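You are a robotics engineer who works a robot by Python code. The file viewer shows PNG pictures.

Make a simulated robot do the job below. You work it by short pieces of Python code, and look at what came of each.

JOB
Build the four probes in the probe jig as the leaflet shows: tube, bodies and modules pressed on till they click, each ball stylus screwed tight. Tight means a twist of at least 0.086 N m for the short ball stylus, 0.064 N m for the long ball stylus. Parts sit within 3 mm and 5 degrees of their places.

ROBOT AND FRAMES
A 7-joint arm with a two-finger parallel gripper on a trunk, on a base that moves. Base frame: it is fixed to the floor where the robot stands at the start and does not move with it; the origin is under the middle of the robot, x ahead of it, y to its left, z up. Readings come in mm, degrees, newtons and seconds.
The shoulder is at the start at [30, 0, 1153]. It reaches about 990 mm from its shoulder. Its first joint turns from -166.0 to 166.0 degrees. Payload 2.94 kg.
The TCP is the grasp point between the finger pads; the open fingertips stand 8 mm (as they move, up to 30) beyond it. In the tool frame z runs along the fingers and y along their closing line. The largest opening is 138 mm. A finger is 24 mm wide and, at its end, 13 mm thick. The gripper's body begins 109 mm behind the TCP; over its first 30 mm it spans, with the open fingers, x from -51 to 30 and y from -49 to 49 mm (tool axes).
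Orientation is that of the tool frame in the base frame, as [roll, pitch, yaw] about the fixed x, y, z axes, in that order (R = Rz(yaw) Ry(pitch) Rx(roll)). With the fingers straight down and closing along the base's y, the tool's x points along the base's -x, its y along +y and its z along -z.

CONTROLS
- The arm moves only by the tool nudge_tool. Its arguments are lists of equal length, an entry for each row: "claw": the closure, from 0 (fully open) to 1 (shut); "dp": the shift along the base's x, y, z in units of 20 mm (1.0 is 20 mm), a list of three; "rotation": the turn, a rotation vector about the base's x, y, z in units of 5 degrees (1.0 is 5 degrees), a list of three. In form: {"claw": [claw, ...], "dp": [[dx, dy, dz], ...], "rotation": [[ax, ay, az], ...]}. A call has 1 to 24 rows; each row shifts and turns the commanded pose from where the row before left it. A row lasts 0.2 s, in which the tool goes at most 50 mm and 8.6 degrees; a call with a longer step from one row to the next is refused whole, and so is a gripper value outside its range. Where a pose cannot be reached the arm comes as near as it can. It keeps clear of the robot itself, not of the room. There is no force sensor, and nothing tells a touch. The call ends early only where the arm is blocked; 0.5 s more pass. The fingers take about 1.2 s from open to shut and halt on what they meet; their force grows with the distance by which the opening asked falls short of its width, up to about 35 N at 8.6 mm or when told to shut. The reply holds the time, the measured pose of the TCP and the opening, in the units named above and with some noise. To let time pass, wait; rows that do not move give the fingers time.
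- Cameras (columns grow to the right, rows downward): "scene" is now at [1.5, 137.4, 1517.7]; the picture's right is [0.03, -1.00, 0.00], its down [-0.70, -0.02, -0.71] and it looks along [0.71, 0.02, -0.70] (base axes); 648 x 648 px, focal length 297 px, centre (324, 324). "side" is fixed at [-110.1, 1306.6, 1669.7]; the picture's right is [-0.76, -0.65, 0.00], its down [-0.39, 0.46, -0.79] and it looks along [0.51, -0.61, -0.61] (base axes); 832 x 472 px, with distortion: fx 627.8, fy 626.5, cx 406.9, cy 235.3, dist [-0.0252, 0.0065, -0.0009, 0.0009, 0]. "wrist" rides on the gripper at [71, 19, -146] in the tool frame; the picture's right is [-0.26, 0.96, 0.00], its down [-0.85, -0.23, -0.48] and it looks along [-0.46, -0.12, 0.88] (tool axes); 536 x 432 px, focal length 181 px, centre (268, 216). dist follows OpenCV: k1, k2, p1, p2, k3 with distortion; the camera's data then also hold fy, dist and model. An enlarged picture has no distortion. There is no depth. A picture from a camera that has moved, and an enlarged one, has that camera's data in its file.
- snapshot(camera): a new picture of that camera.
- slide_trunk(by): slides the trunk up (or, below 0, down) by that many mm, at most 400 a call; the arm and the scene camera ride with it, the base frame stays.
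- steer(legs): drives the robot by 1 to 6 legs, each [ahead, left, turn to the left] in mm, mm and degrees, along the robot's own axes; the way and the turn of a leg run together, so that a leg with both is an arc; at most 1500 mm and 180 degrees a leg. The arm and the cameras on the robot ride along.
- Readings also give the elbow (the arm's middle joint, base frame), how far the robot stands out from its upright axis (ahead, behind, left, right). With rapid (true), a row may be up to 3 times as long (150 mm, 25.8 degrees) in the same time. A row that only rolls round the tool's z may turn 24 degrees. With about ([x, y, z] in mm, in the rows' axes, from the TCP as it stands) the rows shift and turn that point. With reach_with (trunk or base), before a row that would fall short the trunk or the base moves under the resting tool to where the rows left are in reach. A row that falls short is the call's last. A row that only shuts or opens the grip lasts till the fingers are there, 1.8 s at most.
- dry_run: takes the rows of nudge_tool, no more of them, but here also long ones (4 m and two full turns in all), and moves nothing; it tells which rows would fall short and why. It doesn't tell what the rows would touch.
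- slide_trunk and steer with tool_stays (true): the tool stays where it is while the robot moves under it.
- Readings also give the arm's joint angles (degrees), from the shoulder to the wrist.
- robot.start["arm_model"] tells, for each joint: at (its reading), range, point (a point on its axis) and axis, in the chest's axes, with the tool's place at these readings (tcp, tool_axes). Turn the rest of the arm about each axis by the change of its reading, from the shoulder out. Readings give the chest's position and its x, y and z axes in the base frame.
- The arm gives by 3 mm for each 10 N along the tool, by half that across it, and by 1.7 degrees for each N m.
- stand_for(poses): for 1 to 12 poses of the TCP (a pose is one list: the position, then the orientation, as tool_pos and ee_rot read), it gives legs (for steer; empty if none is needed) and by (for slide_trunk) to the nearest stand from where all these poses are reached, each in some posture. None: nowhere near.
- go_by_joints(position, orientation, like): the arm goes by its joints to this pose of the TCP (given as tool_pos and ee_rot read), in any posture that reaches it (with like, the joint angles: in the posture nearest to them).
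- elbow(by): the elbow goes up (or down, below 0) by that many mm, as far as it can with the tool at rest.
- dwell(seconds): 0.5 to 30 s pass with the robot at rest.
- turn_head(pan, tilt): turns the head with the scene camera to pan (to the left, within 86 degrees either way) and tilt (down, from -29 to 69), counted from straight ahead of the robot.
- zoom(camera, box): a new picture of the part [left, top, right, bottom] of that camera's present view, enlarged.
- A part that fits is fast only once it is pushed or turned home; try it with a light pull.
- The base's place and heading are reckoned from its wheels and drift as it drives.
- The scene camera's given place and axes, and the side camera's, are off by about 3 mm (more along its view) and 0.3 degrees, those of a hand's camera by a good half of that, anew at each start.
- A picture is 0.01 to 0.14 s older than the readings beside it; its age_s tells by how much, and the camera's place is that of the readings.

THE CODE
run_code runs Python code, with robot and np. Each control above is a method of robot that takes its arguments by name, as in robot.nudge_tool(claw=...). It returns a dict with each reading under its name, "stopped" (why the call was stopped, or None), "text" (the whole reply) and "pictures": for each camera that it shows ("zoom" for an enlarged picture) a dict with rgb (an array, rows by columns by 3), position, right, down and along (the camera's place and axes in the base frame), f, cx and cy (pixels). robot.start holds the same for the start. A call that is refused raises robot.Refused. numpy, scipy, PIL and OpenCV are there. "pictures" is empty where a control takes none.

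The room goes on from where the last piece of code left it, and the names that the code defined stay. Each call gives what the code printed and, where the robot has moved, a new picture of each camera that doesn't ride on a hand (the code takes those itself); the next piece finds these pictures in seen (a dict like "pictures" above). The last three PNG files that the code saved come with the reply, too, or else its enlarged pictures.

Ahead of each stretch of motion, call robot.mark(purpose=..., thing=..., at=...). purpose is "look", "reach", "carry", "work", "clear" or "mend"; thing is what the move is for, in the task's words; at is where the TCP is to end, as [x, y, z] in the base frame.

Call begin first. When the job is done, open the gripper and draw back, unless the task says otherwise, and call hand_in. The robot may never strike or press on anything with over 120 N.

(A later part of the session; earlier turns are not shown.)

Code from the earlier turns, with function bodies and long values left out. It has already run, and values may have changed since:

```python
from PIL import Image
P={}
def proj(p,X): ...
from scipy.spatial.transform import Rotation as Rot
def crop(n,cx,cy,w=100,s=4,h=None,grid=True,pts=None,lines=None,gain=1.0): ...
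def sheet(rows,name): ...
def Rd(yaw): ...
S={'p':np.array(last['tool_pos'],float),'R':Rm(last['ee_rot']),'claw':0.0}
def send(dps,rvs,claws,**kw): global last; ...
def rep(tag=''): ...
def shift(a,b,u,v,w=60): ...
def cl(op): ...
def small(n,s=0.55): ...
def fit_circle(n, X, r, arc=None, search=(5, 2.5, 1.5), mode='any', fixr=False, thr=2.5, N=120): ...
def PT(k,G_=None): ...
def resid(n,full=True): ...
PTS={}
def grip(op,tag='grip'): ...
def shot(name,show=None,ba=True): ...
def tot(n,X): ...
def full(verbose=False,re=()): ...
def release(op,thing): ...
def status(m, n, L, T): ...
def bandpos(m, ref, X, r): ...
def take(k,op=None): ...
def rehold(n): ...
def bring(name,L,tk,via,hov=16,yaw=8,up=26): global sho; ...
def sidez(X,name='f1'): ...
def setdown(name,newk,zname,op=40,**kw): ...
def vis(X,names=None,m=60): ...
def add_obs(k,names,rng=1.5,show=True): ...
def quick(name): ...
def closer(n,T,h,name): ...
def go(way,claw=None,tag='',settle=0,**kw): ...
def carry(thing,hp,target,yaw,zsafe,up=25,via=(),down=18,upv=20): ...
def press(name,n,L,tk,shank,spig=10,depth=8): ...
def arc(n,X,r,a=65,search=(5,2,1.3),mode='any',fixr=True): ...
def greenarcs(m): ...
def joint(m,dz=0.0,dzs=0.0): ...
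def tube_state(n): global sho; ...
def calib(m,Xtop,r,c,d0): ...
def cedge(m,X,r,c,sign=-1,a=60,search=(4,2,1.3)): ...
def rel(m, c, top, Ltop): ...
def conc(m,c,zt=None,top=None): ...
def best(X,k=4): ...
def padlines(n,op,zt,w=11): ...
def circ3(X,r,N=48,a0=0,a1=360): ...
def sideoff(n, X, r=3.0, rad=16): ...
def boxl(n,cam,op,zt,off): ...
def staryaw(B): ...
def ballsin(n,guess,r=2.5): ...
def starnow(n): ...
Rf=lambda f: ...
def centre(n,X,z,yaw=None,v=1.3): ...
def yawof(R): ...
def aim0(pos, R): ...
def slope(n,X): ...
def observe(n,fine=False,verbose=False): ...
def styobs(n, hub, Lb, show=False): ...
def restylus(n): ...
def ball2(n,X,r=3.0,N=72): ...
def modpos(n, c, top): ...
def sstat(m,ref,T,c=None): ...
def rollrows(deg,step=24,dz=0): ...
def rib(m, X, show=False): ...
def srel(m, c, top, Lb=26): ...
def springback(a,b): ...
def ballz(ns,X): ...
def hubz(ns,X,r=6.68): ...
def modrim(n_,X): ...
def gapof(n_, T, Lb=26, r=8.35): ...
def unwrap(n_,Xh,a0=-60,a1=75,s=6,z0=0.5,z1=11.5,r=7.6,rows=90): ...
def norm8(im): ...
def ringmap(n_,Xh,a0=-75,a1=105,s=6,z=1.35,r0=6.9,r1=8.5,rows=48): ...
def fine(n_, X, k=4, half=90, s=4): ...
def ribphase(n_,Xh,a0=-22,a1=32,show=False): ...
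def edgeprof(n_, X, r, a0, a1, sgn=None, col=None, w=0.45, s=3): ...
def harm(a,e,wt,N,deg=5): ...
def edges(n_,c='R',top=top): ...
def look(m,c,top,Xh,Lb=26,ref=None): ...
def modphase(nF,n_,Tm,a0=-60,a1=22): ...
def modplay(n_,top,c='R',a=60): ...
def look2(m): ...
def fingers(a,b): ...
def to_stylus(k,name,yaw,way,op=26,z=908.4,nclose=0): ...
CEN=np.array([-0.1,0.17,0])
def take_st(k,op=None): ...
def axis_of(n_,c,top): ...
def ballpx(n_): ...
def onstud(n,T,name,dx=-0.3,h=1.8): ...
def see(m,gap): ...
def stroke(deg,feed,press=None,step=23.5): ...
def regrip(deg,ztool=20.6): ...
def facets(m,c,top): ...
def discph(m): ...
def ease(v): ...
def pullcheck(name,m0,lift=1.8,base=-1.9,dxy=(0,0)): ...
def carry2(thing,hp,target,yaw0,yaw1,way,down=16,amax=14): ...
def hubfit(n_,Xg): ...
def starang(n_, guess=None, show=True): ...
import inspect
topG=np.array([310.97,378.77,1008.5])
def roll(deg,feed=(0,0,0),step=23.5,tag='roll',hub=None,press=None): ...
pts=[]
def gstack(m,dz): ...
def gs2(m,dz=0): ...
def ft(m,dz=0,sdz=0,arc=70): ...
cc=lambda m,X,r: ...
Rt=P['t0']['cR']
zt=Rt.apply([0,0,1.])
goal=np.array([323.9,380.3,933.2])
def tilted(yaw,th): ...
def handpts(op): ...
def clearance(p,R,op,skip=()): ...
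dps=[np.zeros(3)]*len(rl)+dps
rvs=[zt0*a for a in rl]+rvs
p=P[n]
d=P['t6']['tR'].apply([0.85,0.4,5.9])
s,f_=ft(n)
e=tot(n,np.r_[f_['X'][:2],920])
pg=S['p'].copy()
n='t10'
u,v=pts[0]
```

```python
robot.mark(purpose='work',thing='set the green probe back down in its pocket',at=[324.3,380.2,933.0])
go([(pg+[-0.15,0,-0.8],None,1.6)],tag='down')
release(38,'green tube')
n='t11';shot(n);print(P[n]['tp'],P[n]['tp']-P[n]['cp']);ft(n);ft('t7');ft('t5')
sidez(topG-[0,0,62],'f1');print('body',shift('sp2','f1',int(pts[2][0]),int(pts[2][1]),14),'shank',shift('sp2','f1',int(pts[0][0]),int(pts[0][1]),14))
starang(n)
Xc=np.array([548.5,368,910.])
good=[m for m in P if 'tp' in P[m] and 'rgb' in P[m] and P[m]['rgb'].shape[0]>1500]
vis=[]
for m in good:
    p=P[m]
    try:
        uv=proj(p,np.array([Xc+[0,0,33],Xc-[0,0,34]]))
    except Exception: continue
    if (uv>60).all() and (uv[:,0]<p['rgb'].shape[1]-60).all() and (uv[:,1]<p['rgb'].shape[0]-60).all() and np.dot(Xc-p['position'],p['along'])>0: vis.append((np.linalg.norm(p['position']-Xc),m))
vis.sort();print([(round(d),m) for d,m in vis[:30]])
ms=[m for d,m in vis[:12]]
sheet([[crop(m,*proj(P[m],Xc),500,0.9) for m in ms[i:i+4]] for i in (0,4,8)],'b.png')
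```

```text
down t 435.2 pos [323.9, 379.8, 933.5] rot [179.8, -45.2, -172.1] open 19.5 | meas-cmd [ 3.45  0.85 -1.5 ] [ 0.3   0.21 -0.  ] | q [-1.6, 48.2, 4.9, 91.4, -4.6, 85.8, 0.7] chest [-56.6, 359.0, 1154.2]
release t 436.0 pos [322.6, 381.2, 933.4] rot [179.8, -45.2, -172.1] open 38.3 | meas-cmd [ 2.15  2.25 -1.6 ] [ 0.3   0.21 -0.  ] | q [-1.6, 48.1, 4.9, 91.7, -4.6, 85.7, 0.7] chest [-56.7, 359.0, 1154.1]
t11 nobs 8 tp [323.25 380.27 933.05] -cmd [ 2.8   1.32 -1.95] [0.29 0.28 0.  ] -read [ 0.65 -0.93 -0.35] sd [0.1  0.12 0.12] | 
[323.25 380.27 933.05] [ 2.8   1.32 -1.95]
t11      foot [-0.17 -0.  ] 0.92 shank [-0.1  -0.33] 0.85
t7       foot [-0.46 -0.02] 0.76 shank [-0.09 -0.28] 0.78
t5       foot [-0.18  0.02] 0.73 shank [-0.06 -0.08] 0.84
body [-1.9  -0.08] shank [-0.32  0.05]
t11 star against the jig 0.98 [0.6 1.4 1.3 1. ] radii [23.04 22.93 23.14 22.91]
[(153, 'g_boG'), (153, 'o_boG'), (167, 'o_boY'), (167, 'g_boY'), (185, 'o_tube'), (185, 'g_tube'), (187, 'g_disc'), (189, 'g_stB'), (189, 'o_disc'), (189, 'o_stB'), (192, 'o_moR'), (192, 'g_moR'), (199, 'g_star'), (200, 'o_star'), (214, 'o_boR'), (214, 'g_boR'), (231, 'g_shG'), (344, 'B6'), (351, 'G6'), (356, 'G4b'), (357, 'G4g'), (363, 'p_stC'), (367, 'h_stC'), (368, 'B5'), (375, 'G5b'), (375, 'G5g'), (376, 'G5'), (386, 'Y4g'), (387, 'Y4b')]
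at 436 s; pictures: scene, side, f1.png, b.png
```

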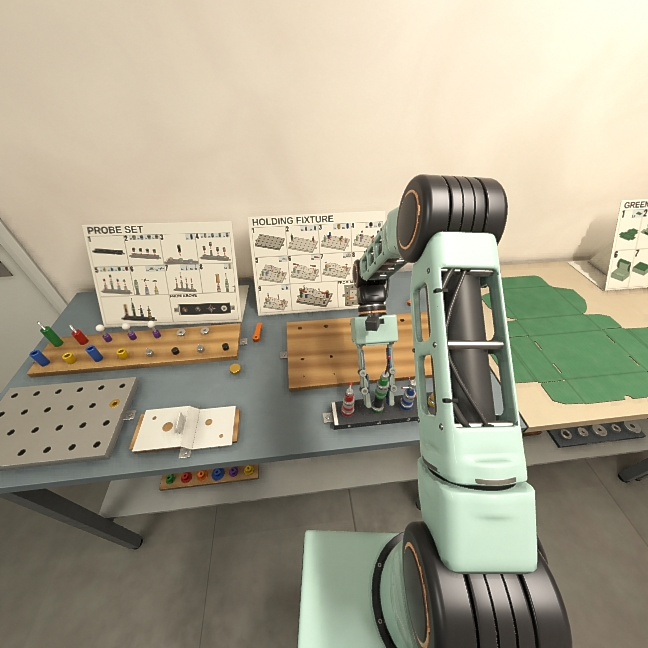

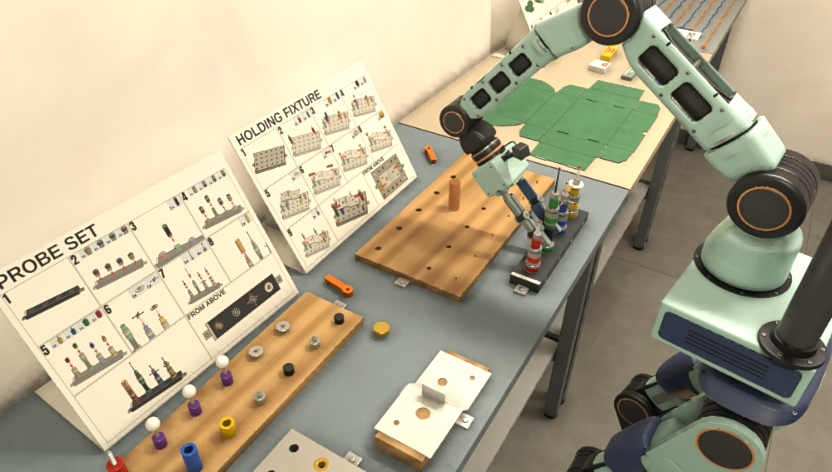

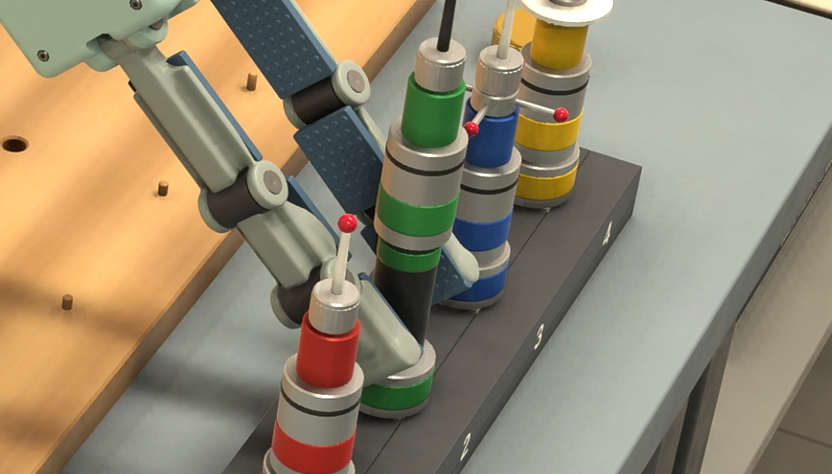

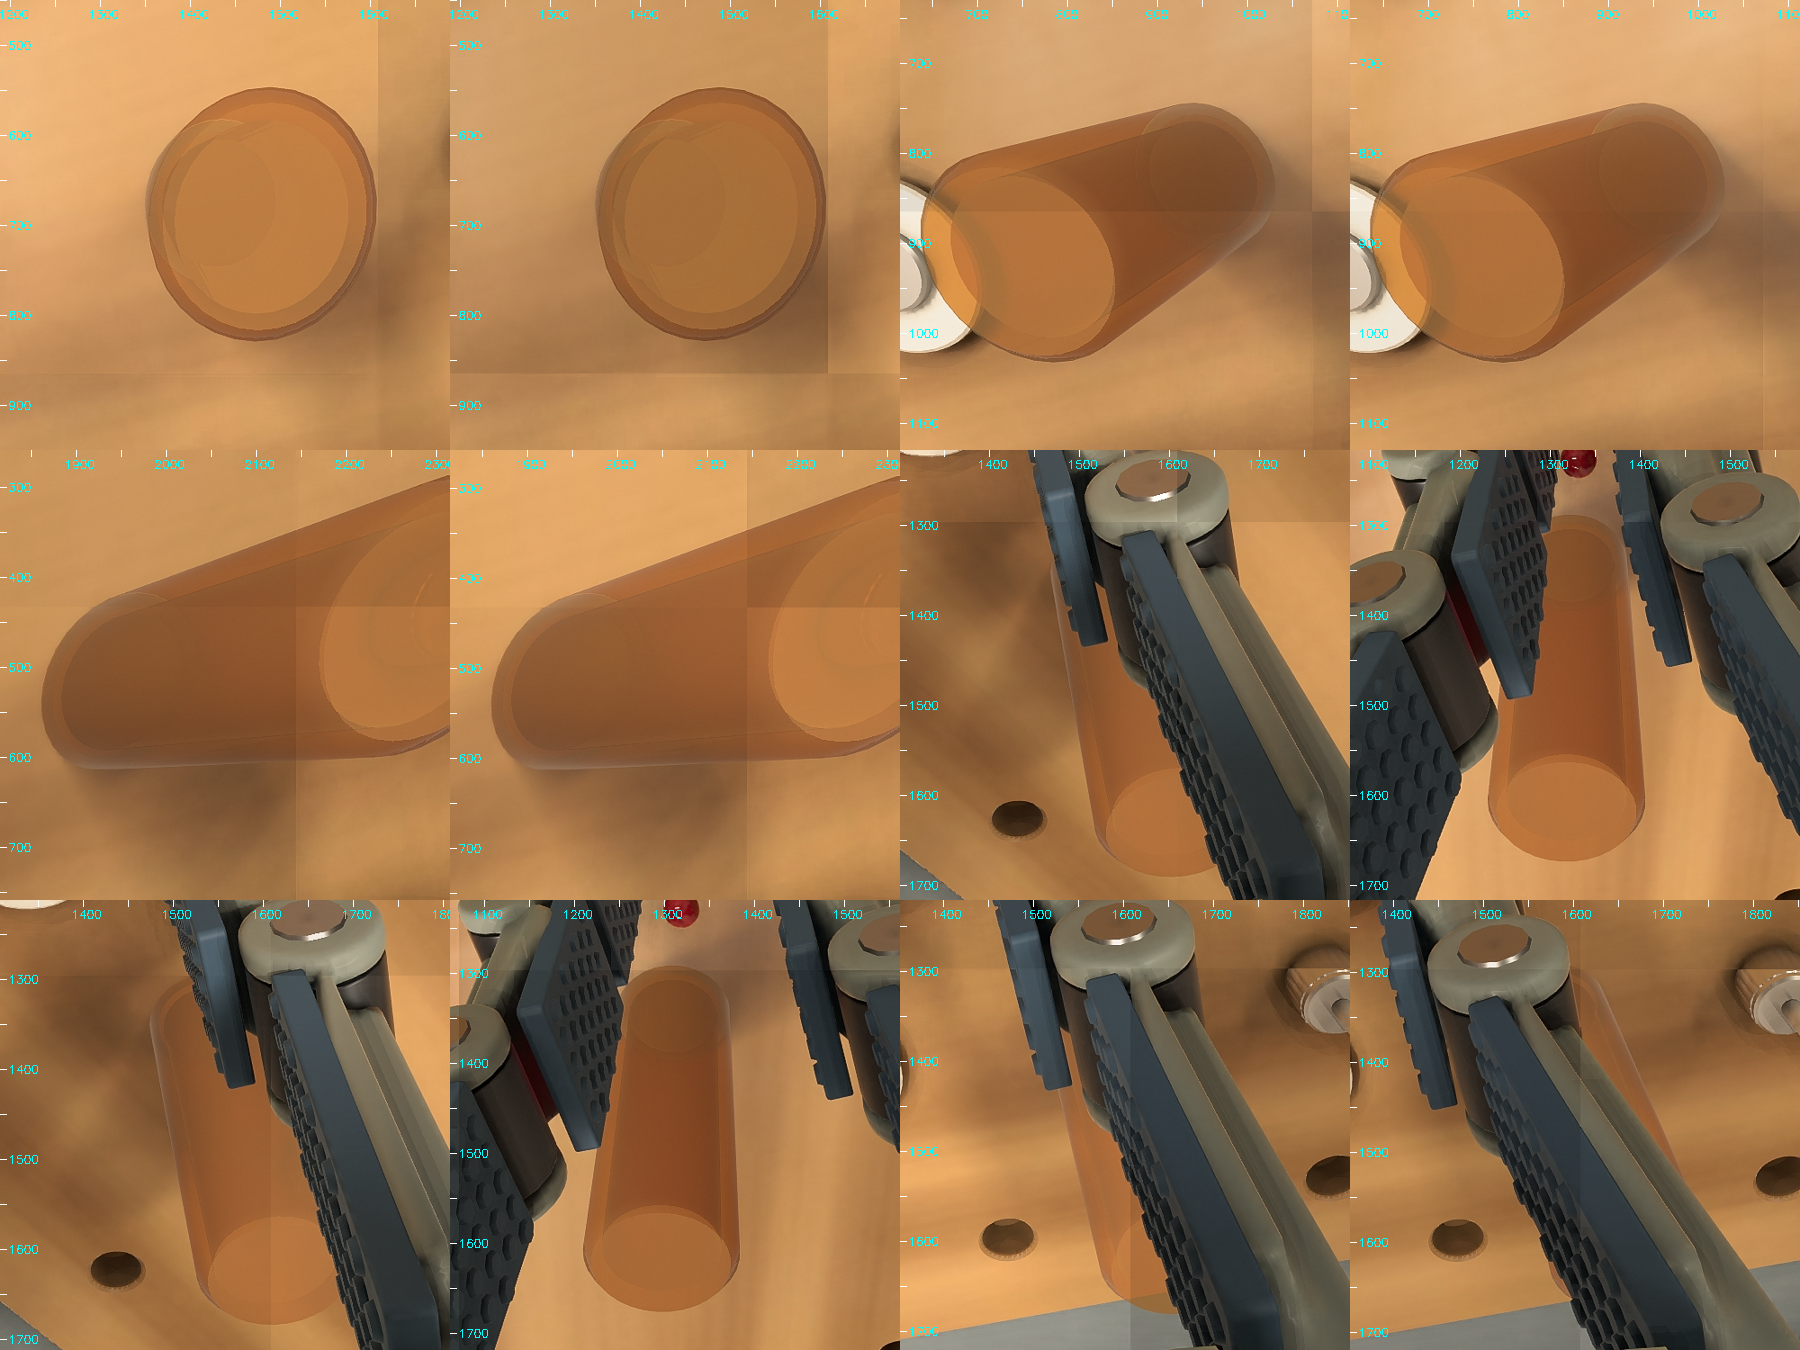

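```python
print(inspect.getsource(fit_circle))
res={}
for m in ['o_boY','g_boY','o_tube','g_tube','o_stB','g_stB']:
    o=fit_circle(m,np.array([548.5,368,875.7]),11.7,arc=(-80,80),search=(10,4,1.5),N=240,thr=1.5);res[m]=o;print(m,'foot',o['X'].round(2),round(o['r'],2),round(o['frac'],2))
for m in ['o_boG','g_boG']:
    o=fit_circle(m,np.array([548.5,368,942]),11.7,arc=(-180,180),search=(12,4,1.5),N=240,thr=1.5);res[m]=o;print(m,'top',o['X'].round(2),round(o['r'],2),round(o['frac'],2),P[m]['position'].round(1))
for m in ['o_boY','o_stB','o_tube']:
    o=fit_circle(m,np.array([548.5,368,942]),11.7,arc=(100,260),search=(12,4,1.5),N=240,thr=1.5);res[m+'T']=o;print(m,'top',o['X'].round(2),round(o['r'],2),round(o['frac'],2),P[m]['position'].round(1))
```

```text
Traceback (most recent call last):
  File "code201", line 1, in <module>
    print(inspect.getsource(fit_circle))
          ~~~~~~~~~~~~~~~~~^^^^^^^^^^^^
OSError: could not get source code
at 436 s; pictures: none, as the robot has not moved
```

```python
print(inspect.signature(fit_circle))
res={}
def tryfit(key,m,X,r,**kw):
    try:
        o=fit_circle(m,np.array(X,float),r,N=240,thr=1.5,**kw);res[key]=(m,o);print(key,o['X'].round(2),round(o['r'],2),round(o['frac'],2),P[m]['position'].round(1))
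    except Exception as e: print(key,'fail',e)
for m in ['o_boY','g_boY','o_tube','g_tube','o_stB','g_stB']: tryfit(m+' foot',m,[548.5,368,875.7],11.7,arc=(-80,80),search=(10,4,1.5))
for m in ['o_boG','g_boG']: tryfit(m+' top',m,[548.5,368,942],11.7,arc=(-180,180),search=(12,4,1.5))
for m in ['o_boY','o_stB','o_tube']: tryfit(m+' top',m,[548.5,368,942],11.7,arc=(100,260),search=(12,4,1.5))
a=np.radians(np.arange(0,360,8));cc=lambda m,X,r:[proj(P[m],X+r*np.array([np.cos(t),np.sin(t),0])) for t in a]
ks=['o_boY foot','o_tube foot','o_stB foot','o_boG top','o_boY top','o_stB top']
ims=[crop(res[k][0],*proj(P[res[k][0]],res[k][1]['X']),300,2,pts=cc(res[k][0],res[k][1]['X'],res[k][1]['r'])) for k in ks if k in res]
sheet([ims[:3],ims[3:]],'b.png')
```

```text
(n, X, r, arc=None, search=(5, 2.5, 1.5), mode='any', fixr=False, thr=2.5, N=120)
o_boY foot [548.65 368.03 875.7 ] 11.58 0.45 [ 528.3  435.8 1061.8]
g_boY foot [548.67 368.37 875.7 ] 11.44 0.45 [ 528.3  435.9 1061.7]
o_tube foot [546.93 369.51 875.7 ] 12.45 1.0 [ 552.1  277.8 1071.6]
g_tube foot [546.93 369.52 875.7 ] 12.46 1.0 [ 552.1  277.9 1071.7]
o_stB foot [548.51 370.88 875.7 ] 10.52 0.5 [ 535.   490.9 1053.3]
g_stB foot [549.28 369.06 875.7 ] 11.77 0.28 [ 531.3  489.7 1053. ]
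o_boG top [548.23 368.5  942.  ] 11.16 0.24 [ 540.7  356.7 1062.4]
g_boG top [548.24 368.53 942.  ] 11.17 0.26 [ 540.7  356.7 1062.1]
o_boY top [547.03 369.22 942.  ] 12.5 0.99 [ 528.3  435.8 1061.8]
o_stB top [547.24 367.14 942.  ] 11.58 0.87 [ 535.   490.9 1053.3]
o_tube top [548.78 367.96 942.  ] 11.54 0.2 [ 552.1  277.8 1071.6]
at 436 s; pictures: b.png
```

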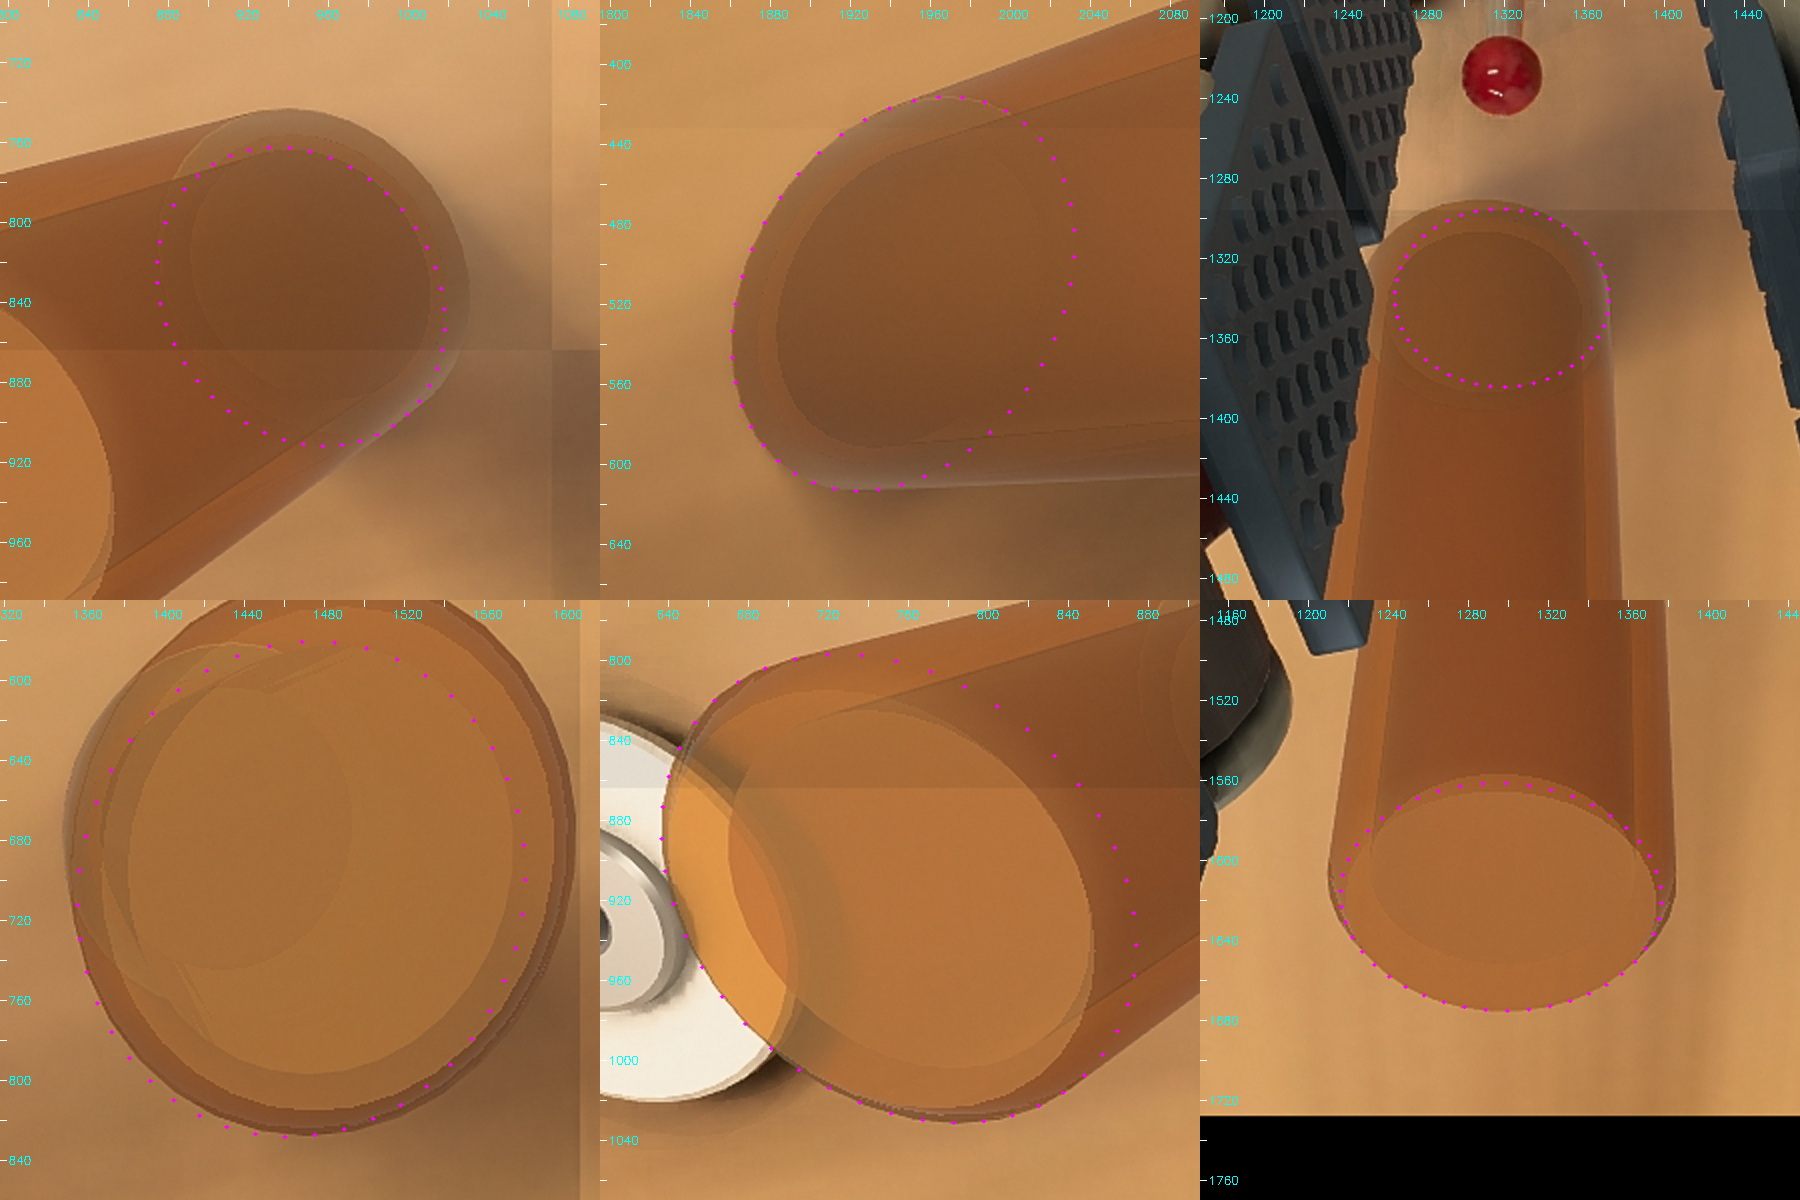

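```python
res={};C0=[546.95,369.5]
for m in ['o_boY','o_tube','o_stB']: tryfit(m+' foot',m,C0+[875.7],12.5,arc=(-80,80),search=(3,2,1.5))
for m in ['o_boY','o_tube','o_stB']: tryfit(m+' bore',m,C0+[875.7],9.6,arc=(-80,80),search=(4,2,1.5))
for m in ['o_boG']: tryfit(m+' top',m,C0+[941.7],12.5,arc=(-180,180),search=(4,2,1.5))
for m in ['o_boG','o_boY','o_stB']: tryfit(m+' face',m,C0+[943],11.3,arc=(-180,180),search=(4,2,1.5))
for m in ['o_boG','o_boY','o_stB']: tryfit(m+' roof',m,C0+[941],9.6,arc=(-180,180),search=(5,2,1.5))
ks=['o_boY bore','o_tube bore','o_stB bore','o_boG top','o_boY face','o_stB face']
ims=[crop(res[k][0],*proj(P[res[k][0]],res[k][1]['X']),300,2,pts=cc(res[k][0],res[k][1]['X'],res[k][1]['r'])) for k in ks if k in res]
sheet([ims[:3],ims[3:]],'b.png')
r=robot.zoom(camera='scene',box=[85,215,250,330]);Image.fromarray(r['pictures']['zoom']['rgb']).save('a.png')
r=robot.zoom(camera='scene',box=[172,258,248,322]);im=Image.fromarray(r['pictures']['zoom']['rgb']);im.resize((im.width*2,im.height*2),Image.LANCZOS).save('c.png')
```

```text
o_boY foot [546.89 369.69 875.7 ] 12.42 0.95 [ 528.3  435.8 1061.8]
o_tube foot [546.93 369.51 875.7 ] 12.45 1.0 [ 552.1  277.8 1071.6]
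o_stB foot [546.92 369.79 875.7 ] 12.37 0.88 [ 535.   490.9 1053.3]
o_boY bore [547.02 369.27 875.7 ] 9.63 1.0 [ 528.3  435.8 1061.8]
o_tube bore [546.89 369.97 875.7 ] 9.61 1.0 [ 552.1  277.8 1071.6]
o_stB bore [546.98 368.96 875.7 ] 9.62 1.0 [ 535.   490.9 1053.3]
o_boG top [546.94 369.66 941.7 ] 12.54 0.96 [ 540.7  356.7 1062.4]
o_boG face [546.98 369.76 943.  ] 11.11 0.98 [ 540.7  356.7 1062.4]
o_boY face [547.19 368.65 943.  ] 11.13 0.87 [ 528.3  435.8 1061.8]
o_stB face [546.69 368.95 943.  ] 11.57 0.29 [ 535.   490.9 1053.3]
o_boG roof [546.93 369.64 941.  ] 9.61 0.84 [ 540.7  356.7 1062.4]
o_boY roof [547.01 369.25 941.  ] 9.62 0.88 [ 528.3  435.8 1061.8]
o_stB roof [547.06 368.98 941.  ] 9.6 0.66 [ 535.   490.9 1053.3]
at 436 s; pictures: b.png, a.png, c.png
```

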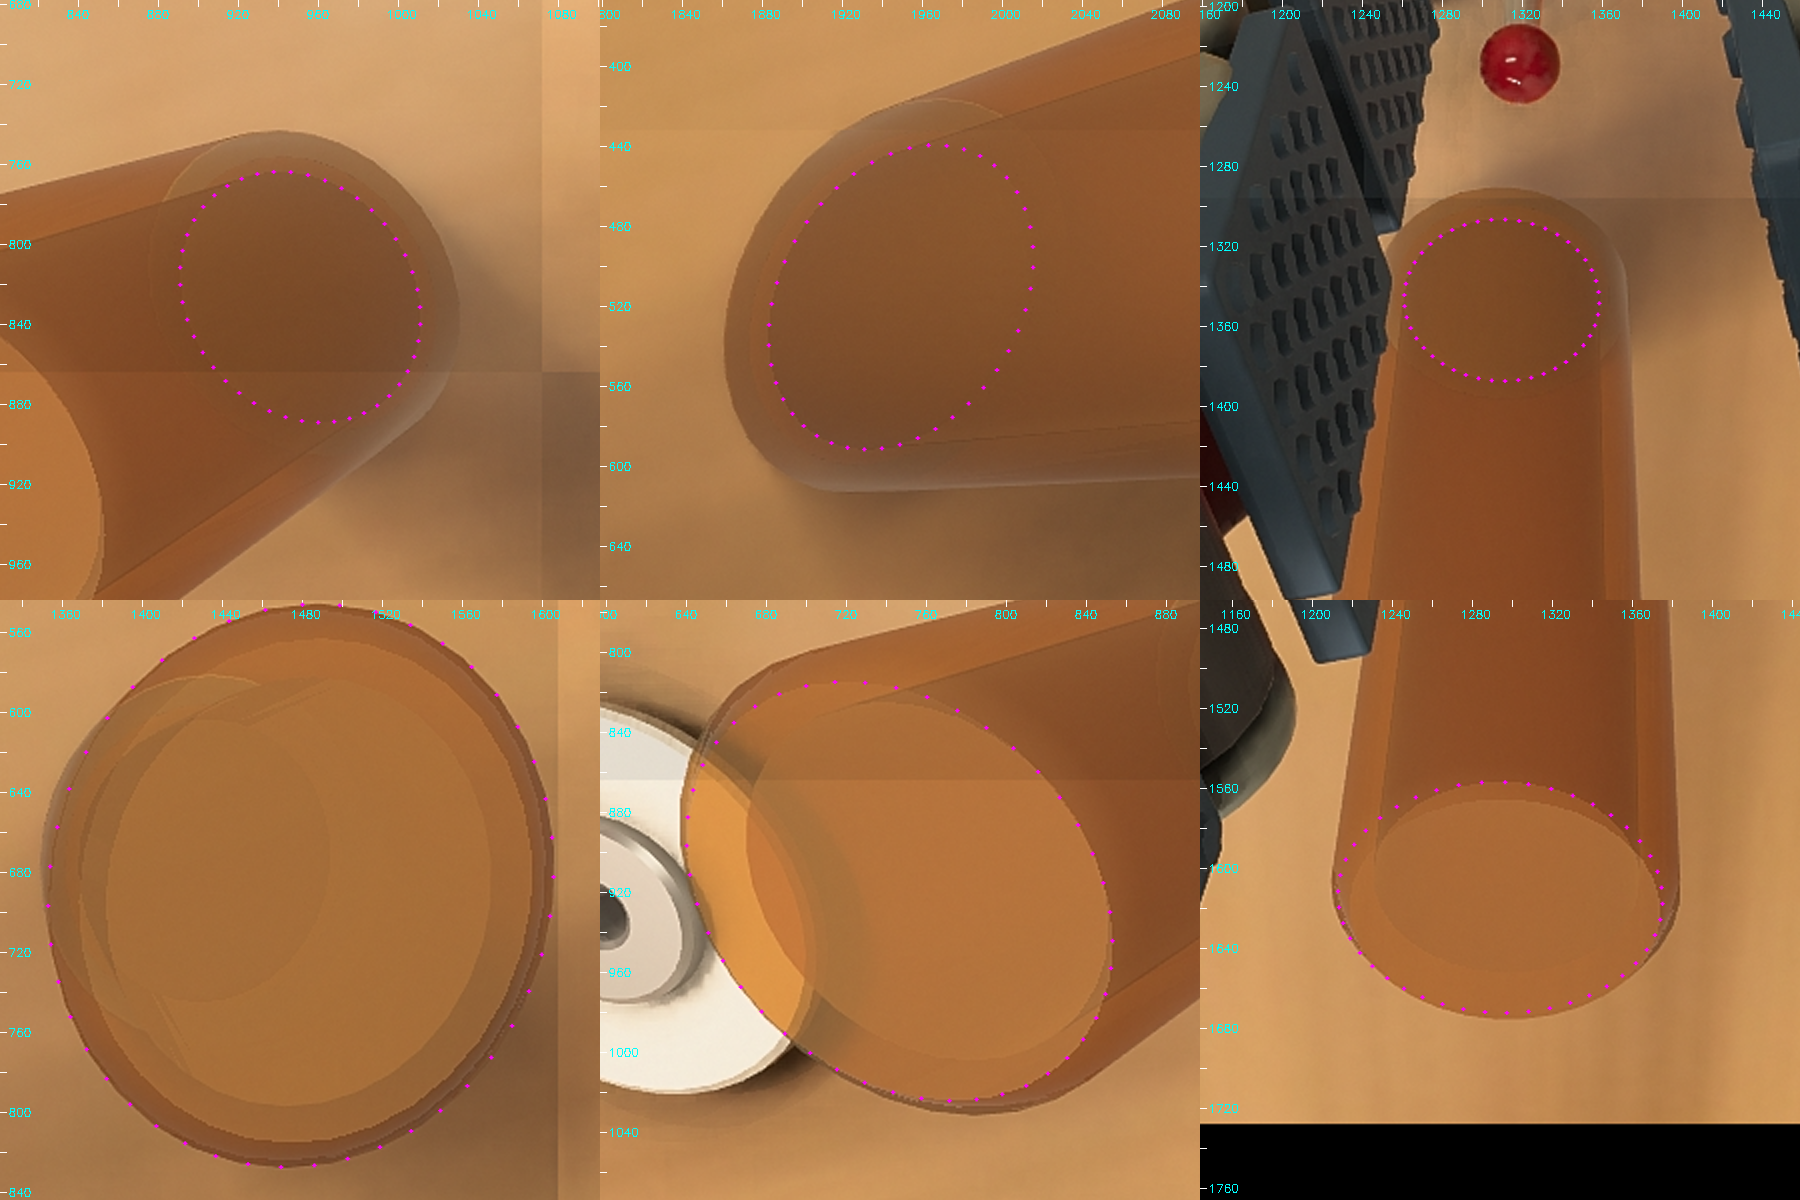

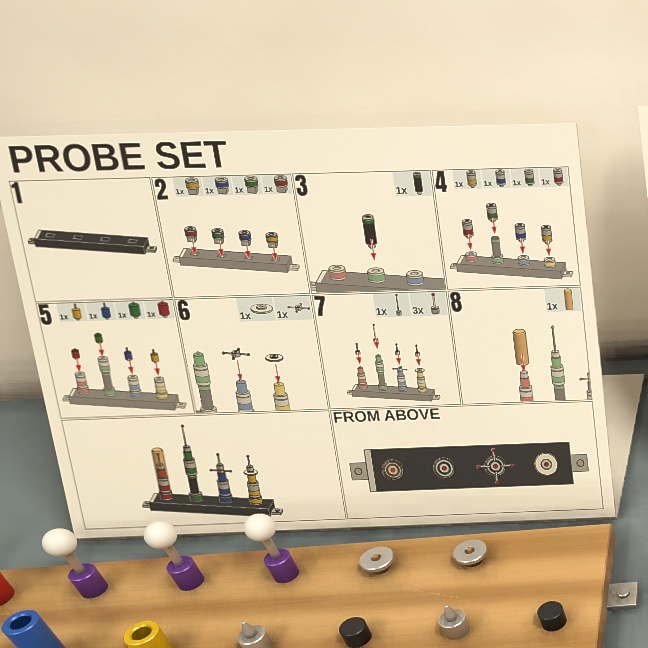

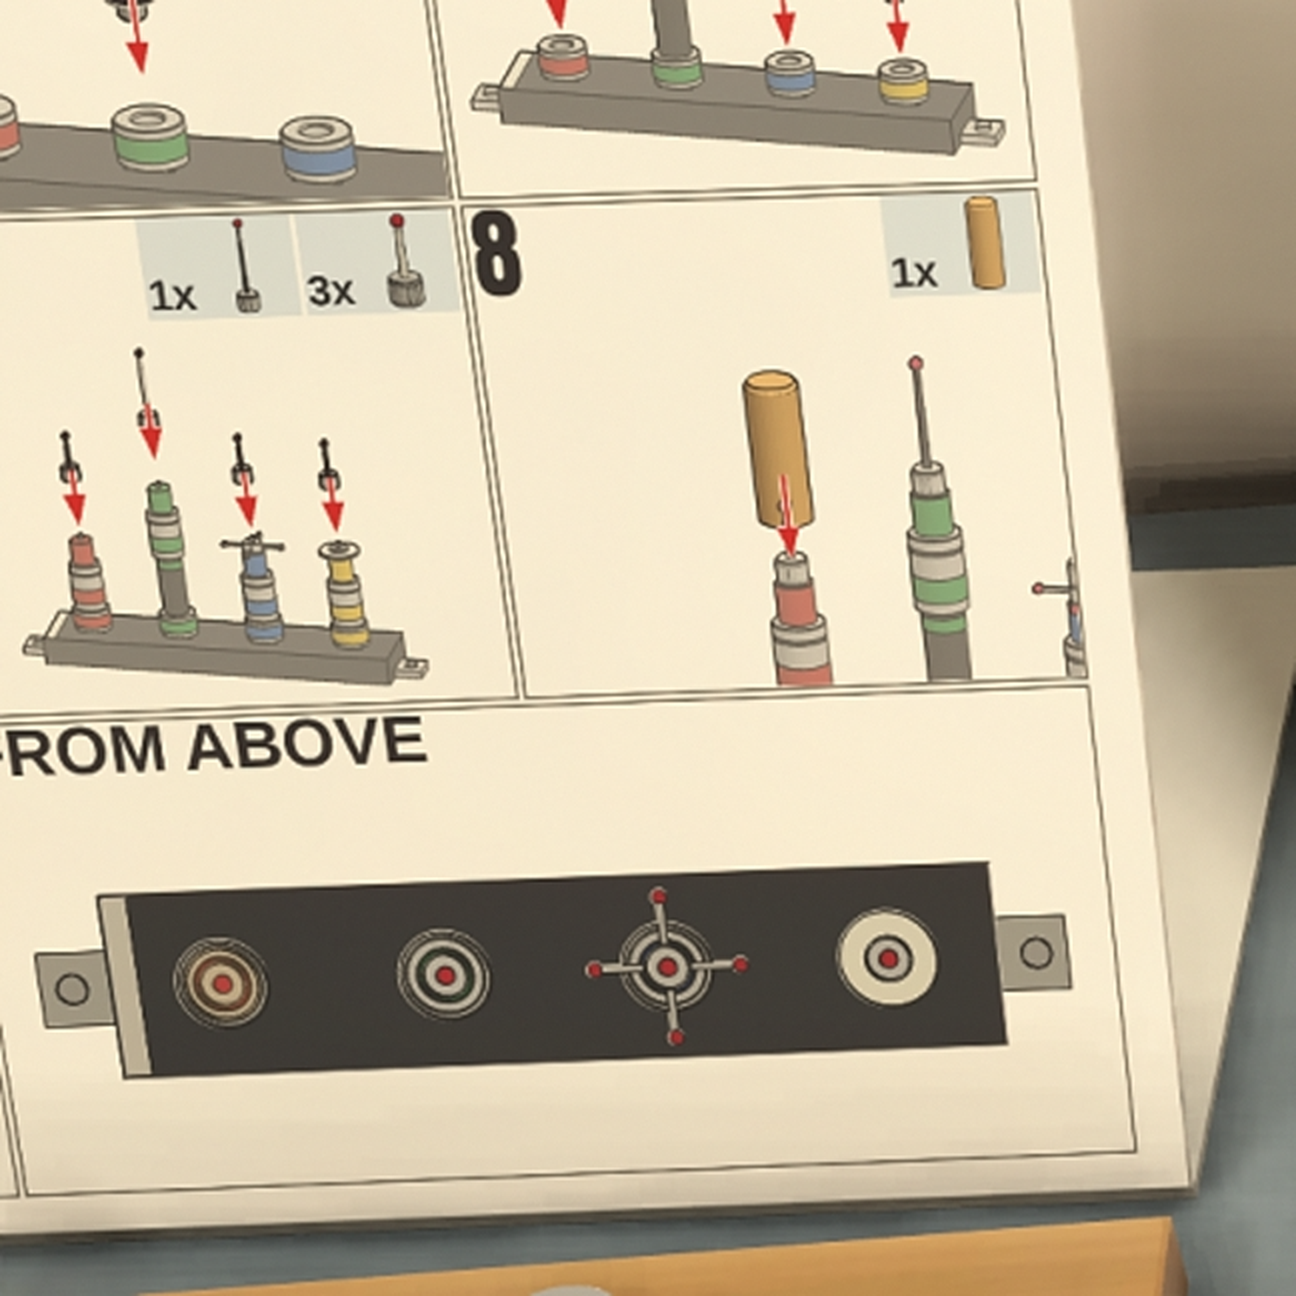

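```python
capX=np.array([546.93,369.65,944.8]);R8=Rd(8.14);gp=np.r_[capX[:2],951.0]-R8.apply(CEN)
offc=np.array([2.7,1.7,-1.8]);errc=Rot.from_rotvec([-0.05,-0.15,-0.2],degrees=True)
WAY=[(goal-zt*12,Rt,8),(goal-zt*40,Rt,18),(np.array([415,378,988.]),tilted(8.14,30),36),(np.array([505,372,994.]),tilted(8.14,9),40),(gp+[-6,0,32],tilted(8.14,1),28),(gp+[0,0,20],errc*R8,14),(gp+[0,0,8],errc*R8,7)]
ps=[goal]+[w[0] for w in WAY];Rs=[Rt]+[w[1] for w in WAY];worst={}
for i in range(len(ps)-1):
    for f_ in (0.2,0.4,0.6,0.8,1):
        p=ps[i]+f_*(ps[i+1]-ps[i]);R=Rot.from_rotvec(f_*(Rs[i+1]*Rs[i].inv()).as_rotvec())*Rs[i]
        for k,v in clearance(p,R,38).items(): worst[k]=round(min(worst.get(k,999),float(v)),1)
print(worst)
if min(worst.values())>4:
    robot.mark(purpose='reach',thing='orange cap',at=gp.round(1).tolist())
    go([(w[0]-offc,w[1],w[2]) for w in WAY],tag='reach')
    n='o_cap';shot(n);full(re=[n]);resid(n);p=P[n]
    print('tp',p['tp'].round(2),'want',(gp+[0,0,8]).round(2),'axis',np.degrees(p['tR'].apply([0,0,1])[:2]).round(2))
    res={}
    tryfit('foot',n,list(capX[:2])+[875.7],12.45,arc=(-80,80),search=(3,2,1.5),fixr=True);tryfit('bore',n,list(capX[:2])+[876.7],9.62,arc=(-80,80),search=(3,2,1.5),fixr=True)
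    tryfit('face',n,capX,11.12,arc=(-180,180),search=(3,2,1.5),fixr=True);tryfit('roof',n,list(capX[:2])+[941.7],9.62,arc=(-180,180),search=(3,2,1.5),fixr=True)
    Image.fromarray(small(n,0.5)).save('a.png')
    sheet([[crop(n,*proj(p,capX-[0,0,30]),400,2.2,pts=sum([cc(n,o['X'],o['r']) for m,o in res.values()],[]))]],'b.png')
```

```text
{'green': 6.0, 'blue': 10.9, 'star': 14.9, 'red': 11.3, 'cap': 4.4, 'board': 22.8}
reach t 439.1 pos [546.7, 369.1, 957.8] rot [-179.9, -0.1, -171.7] open 38.3 | meas-cmd [ 2.54  1.33 -3.  ] [-0.06  0.23  0.36] | q [2.4, 41.9, 5.4, 82.5, -4.4, 55.9, -4.4] chest [-56.7, 359.0, 1154.1]
o_cap nobs 9 tp [547.32 368.14 958.57] -cmd [ 3.17  0.37 -2.23] [0.01 0.21 0.36] -read [ 0.62 -0.96  0.77] sd [0.09 0.07 0.06] | 
o_cap nobs 9 tp [547.3  368.15 958.56] -cmd [ 3.15  0.39 -2.24] [0.02 0.2  0.36] -read [ 0.6  -0.95  0.76] sd [0.11 0.09 0.08] | bF(0.3,0.4) bR(0.4,-0.1) bB(-0.4,-0.1) bLf(-0.1,0.2) ho_moR(-0.0,0.2) ho_moG(-0.0,0.1) ho_moB(-0.2,0.2) ho_boR(-0.0,-0.0) ho_boG(0.2,-0.1)
tp [547.3  368.15 958.56] want [546.86 369.47 959.  ] axis [-0.05 -0.03]
foot [546.91 369.59 875.7 ] 12.45 1.0 [ 473.4  378.6 1103.1]
bore [546.94 369.55 876.7 ] 9.62 1.0 [ 473.4  378.6 1103.1]
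face [547.15 369.58 944.8 ] 11.12 0.63 [ 473.4  378.6 1103.1]
roof [546.88 369.52 941.7 ] 9.62 0.79 [ 473.4  378.6 1103.1]
at 439 s; pictures: scene, side, a.png, b.png
```

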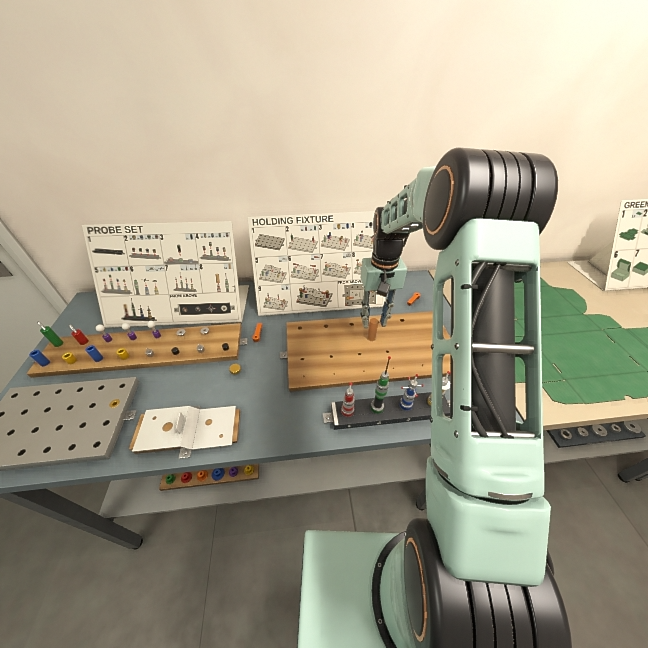

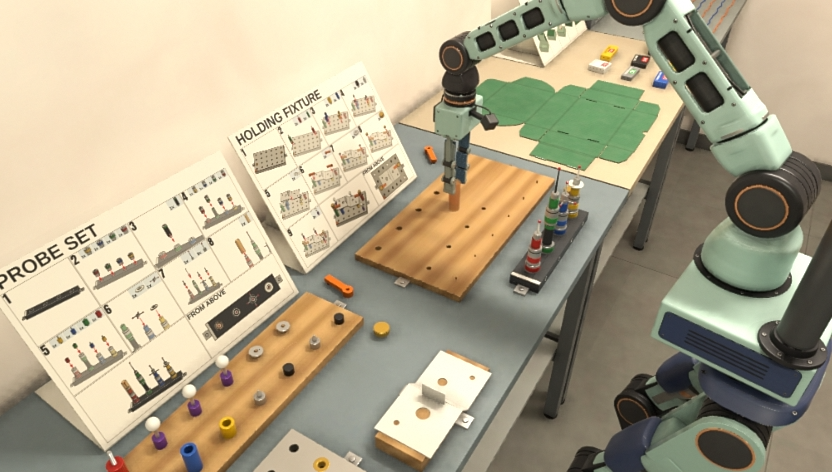

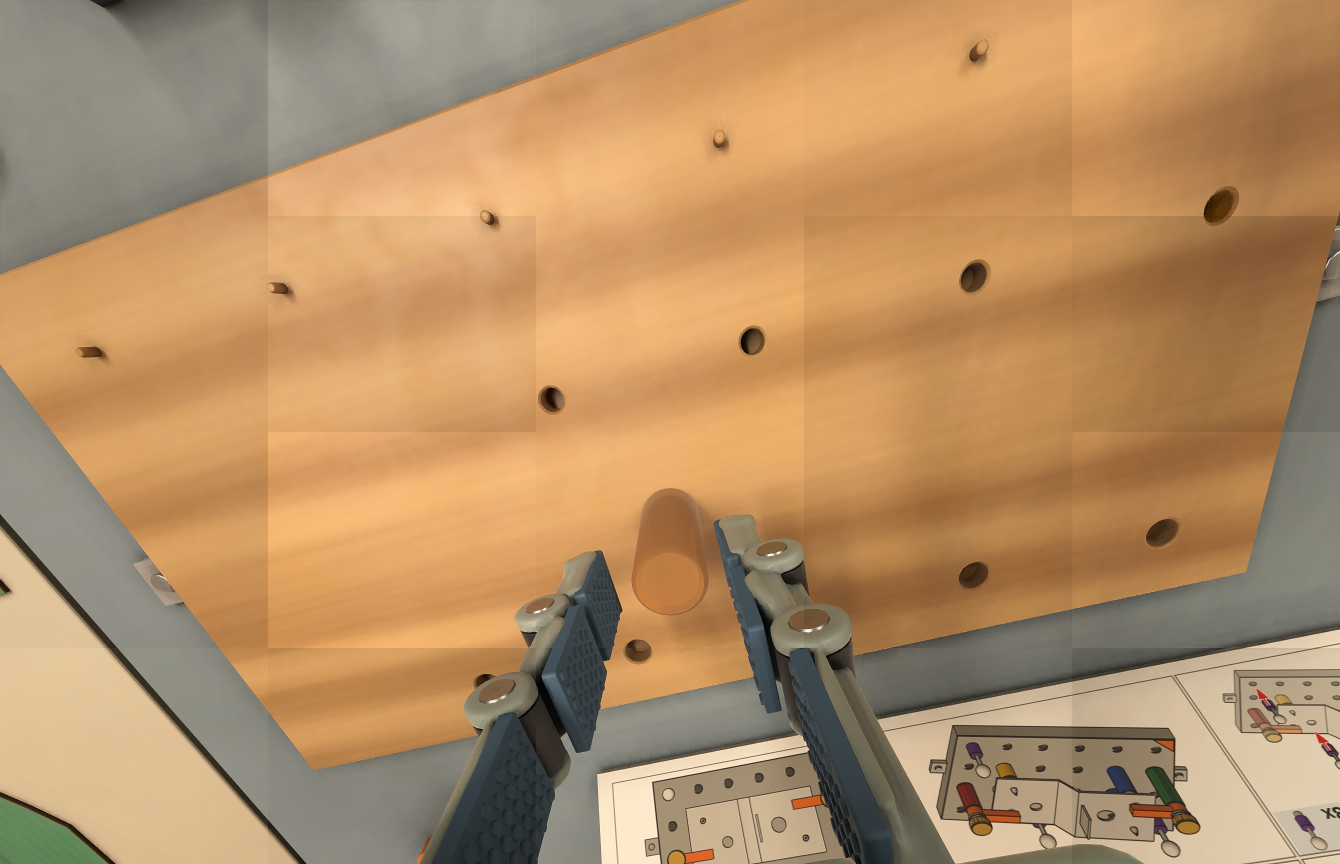

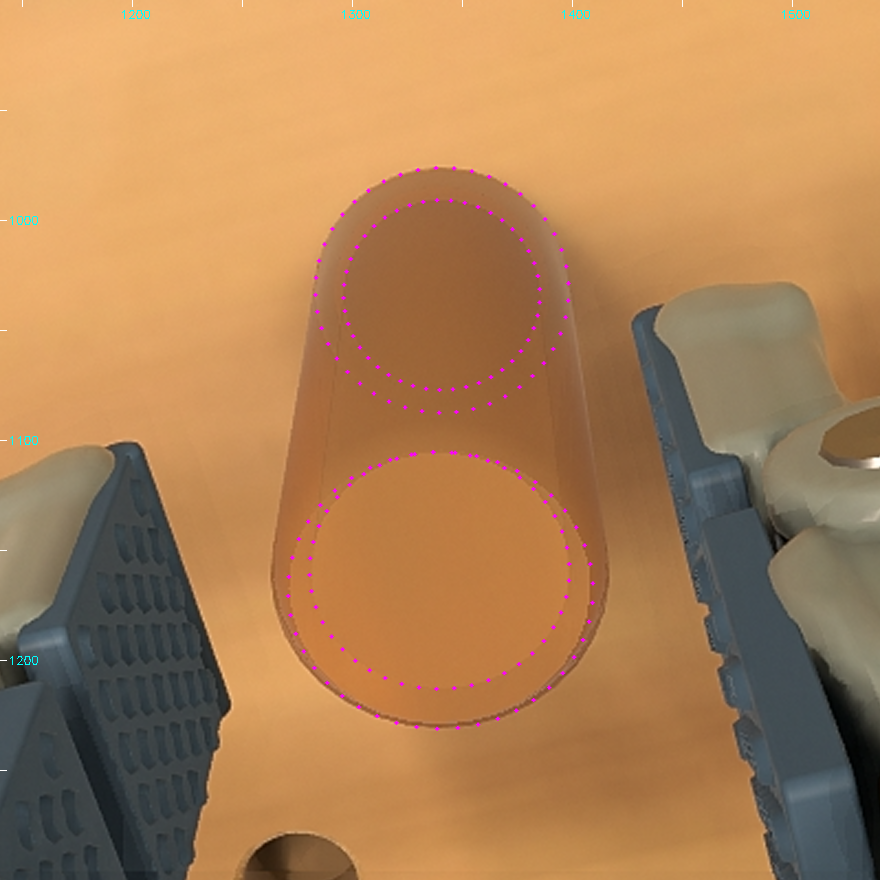

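```python
p=P['o_cap'];capX[:2]=[546.92,369.56];want=np.r_[capX[:2],951.0]-p['tR'].apply(CEN);d=(want-p['tp'])*[0.9,0.85,1]
dps=[d*[0.6,0.6,0.5],d*[0.4,0.4,0.35],d*[0,0,0.15],np.zeros(3)]
send(dps,[np.zeros(3)]*4,[cl(33),cl(30),cl(29),cl(19)]);rep('grip')
n='g_cap';shot(n);full(re=[n]);p=P[n];res={}
def capfit(n,X0,show=True):
    o={}
    for key,dz,r,arc in [('foot',0,12.45,80),('bore',1.0,9.62,80),('roof',66.0,9.62,180)]:
        o[key]=fit_circle(n,np.array(X0)+[0,0,dz],r,arc=(-arc,arc),search=(4,2,1.5),fixr=True,N=240,thr=1.5)
        if show: print(' ',key,o[key]['X'].round(2),round(o[key]['frac'],2),'in tool',tot(n,o[key]['X']).round(2))
    return o
o=capfit(n,np.r_[capX[:2],875.7]);print(p['tp'],p['tp']-p['cp'],np.degrees(p['tR'].apply([0,0,1])[:2]).round(2))
sheet([[crop(n,*proj(p,capX-[0,0,30]),400,2.2,pts=sum([cc(n,q['X'],q['r']) for q in o.values()],[]))]],'b.png')
print(PT('j_moR'),[k for k in PTS if k.startswith('j_')])
```

```text
grip t 440.5 pos [546.4, 370.0, 951.2] rot [-179.9, -0.1, -171.7] open 24.5 | meas-cmd [ 2.66  1.19 -2.04] [-0.06  0.23  0.36] | q [2.3, 42.4, 5.3, 82.9, -4.5, 55.0, -4.2] chest [-56.7, 359.0, 1154.1]
g_cap nobs 9 tp [546.43 369.49 951.17] -cmd [ 2.69  0.68 -2.08] [0.01 0.22 0.36] -read [ 0.03 -0.51 -0.03] sd [0.08 0.07 0.06] | 
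  foot [546.94 369.54 875.7 ] 1.0 in tool [-0.6   0.03 75.46]
  bore [546.99 369.55 876.7 ] 1.0 in tool [-0.65  0.03 74.46]
  roof [546.95 369.52 941.7 ] 0.79 in tool [-0.53 -0.04  9.46]
[546.43 369.49 951.17] [ 2.69  0.68 -2.08] [-0.07 -0.04]
[300.91 447.89 958.2 ] ['j_shR', 'j_shG', 'j_shB', 'j_shY', 'j_tube', 'j_boR', 'j_boB', 'j_boY', 'j_boG', 'j_moR', 'j_moB', 'j_moY', 'j_moG']
at 441 s; pictures: scene, side, b.png
```

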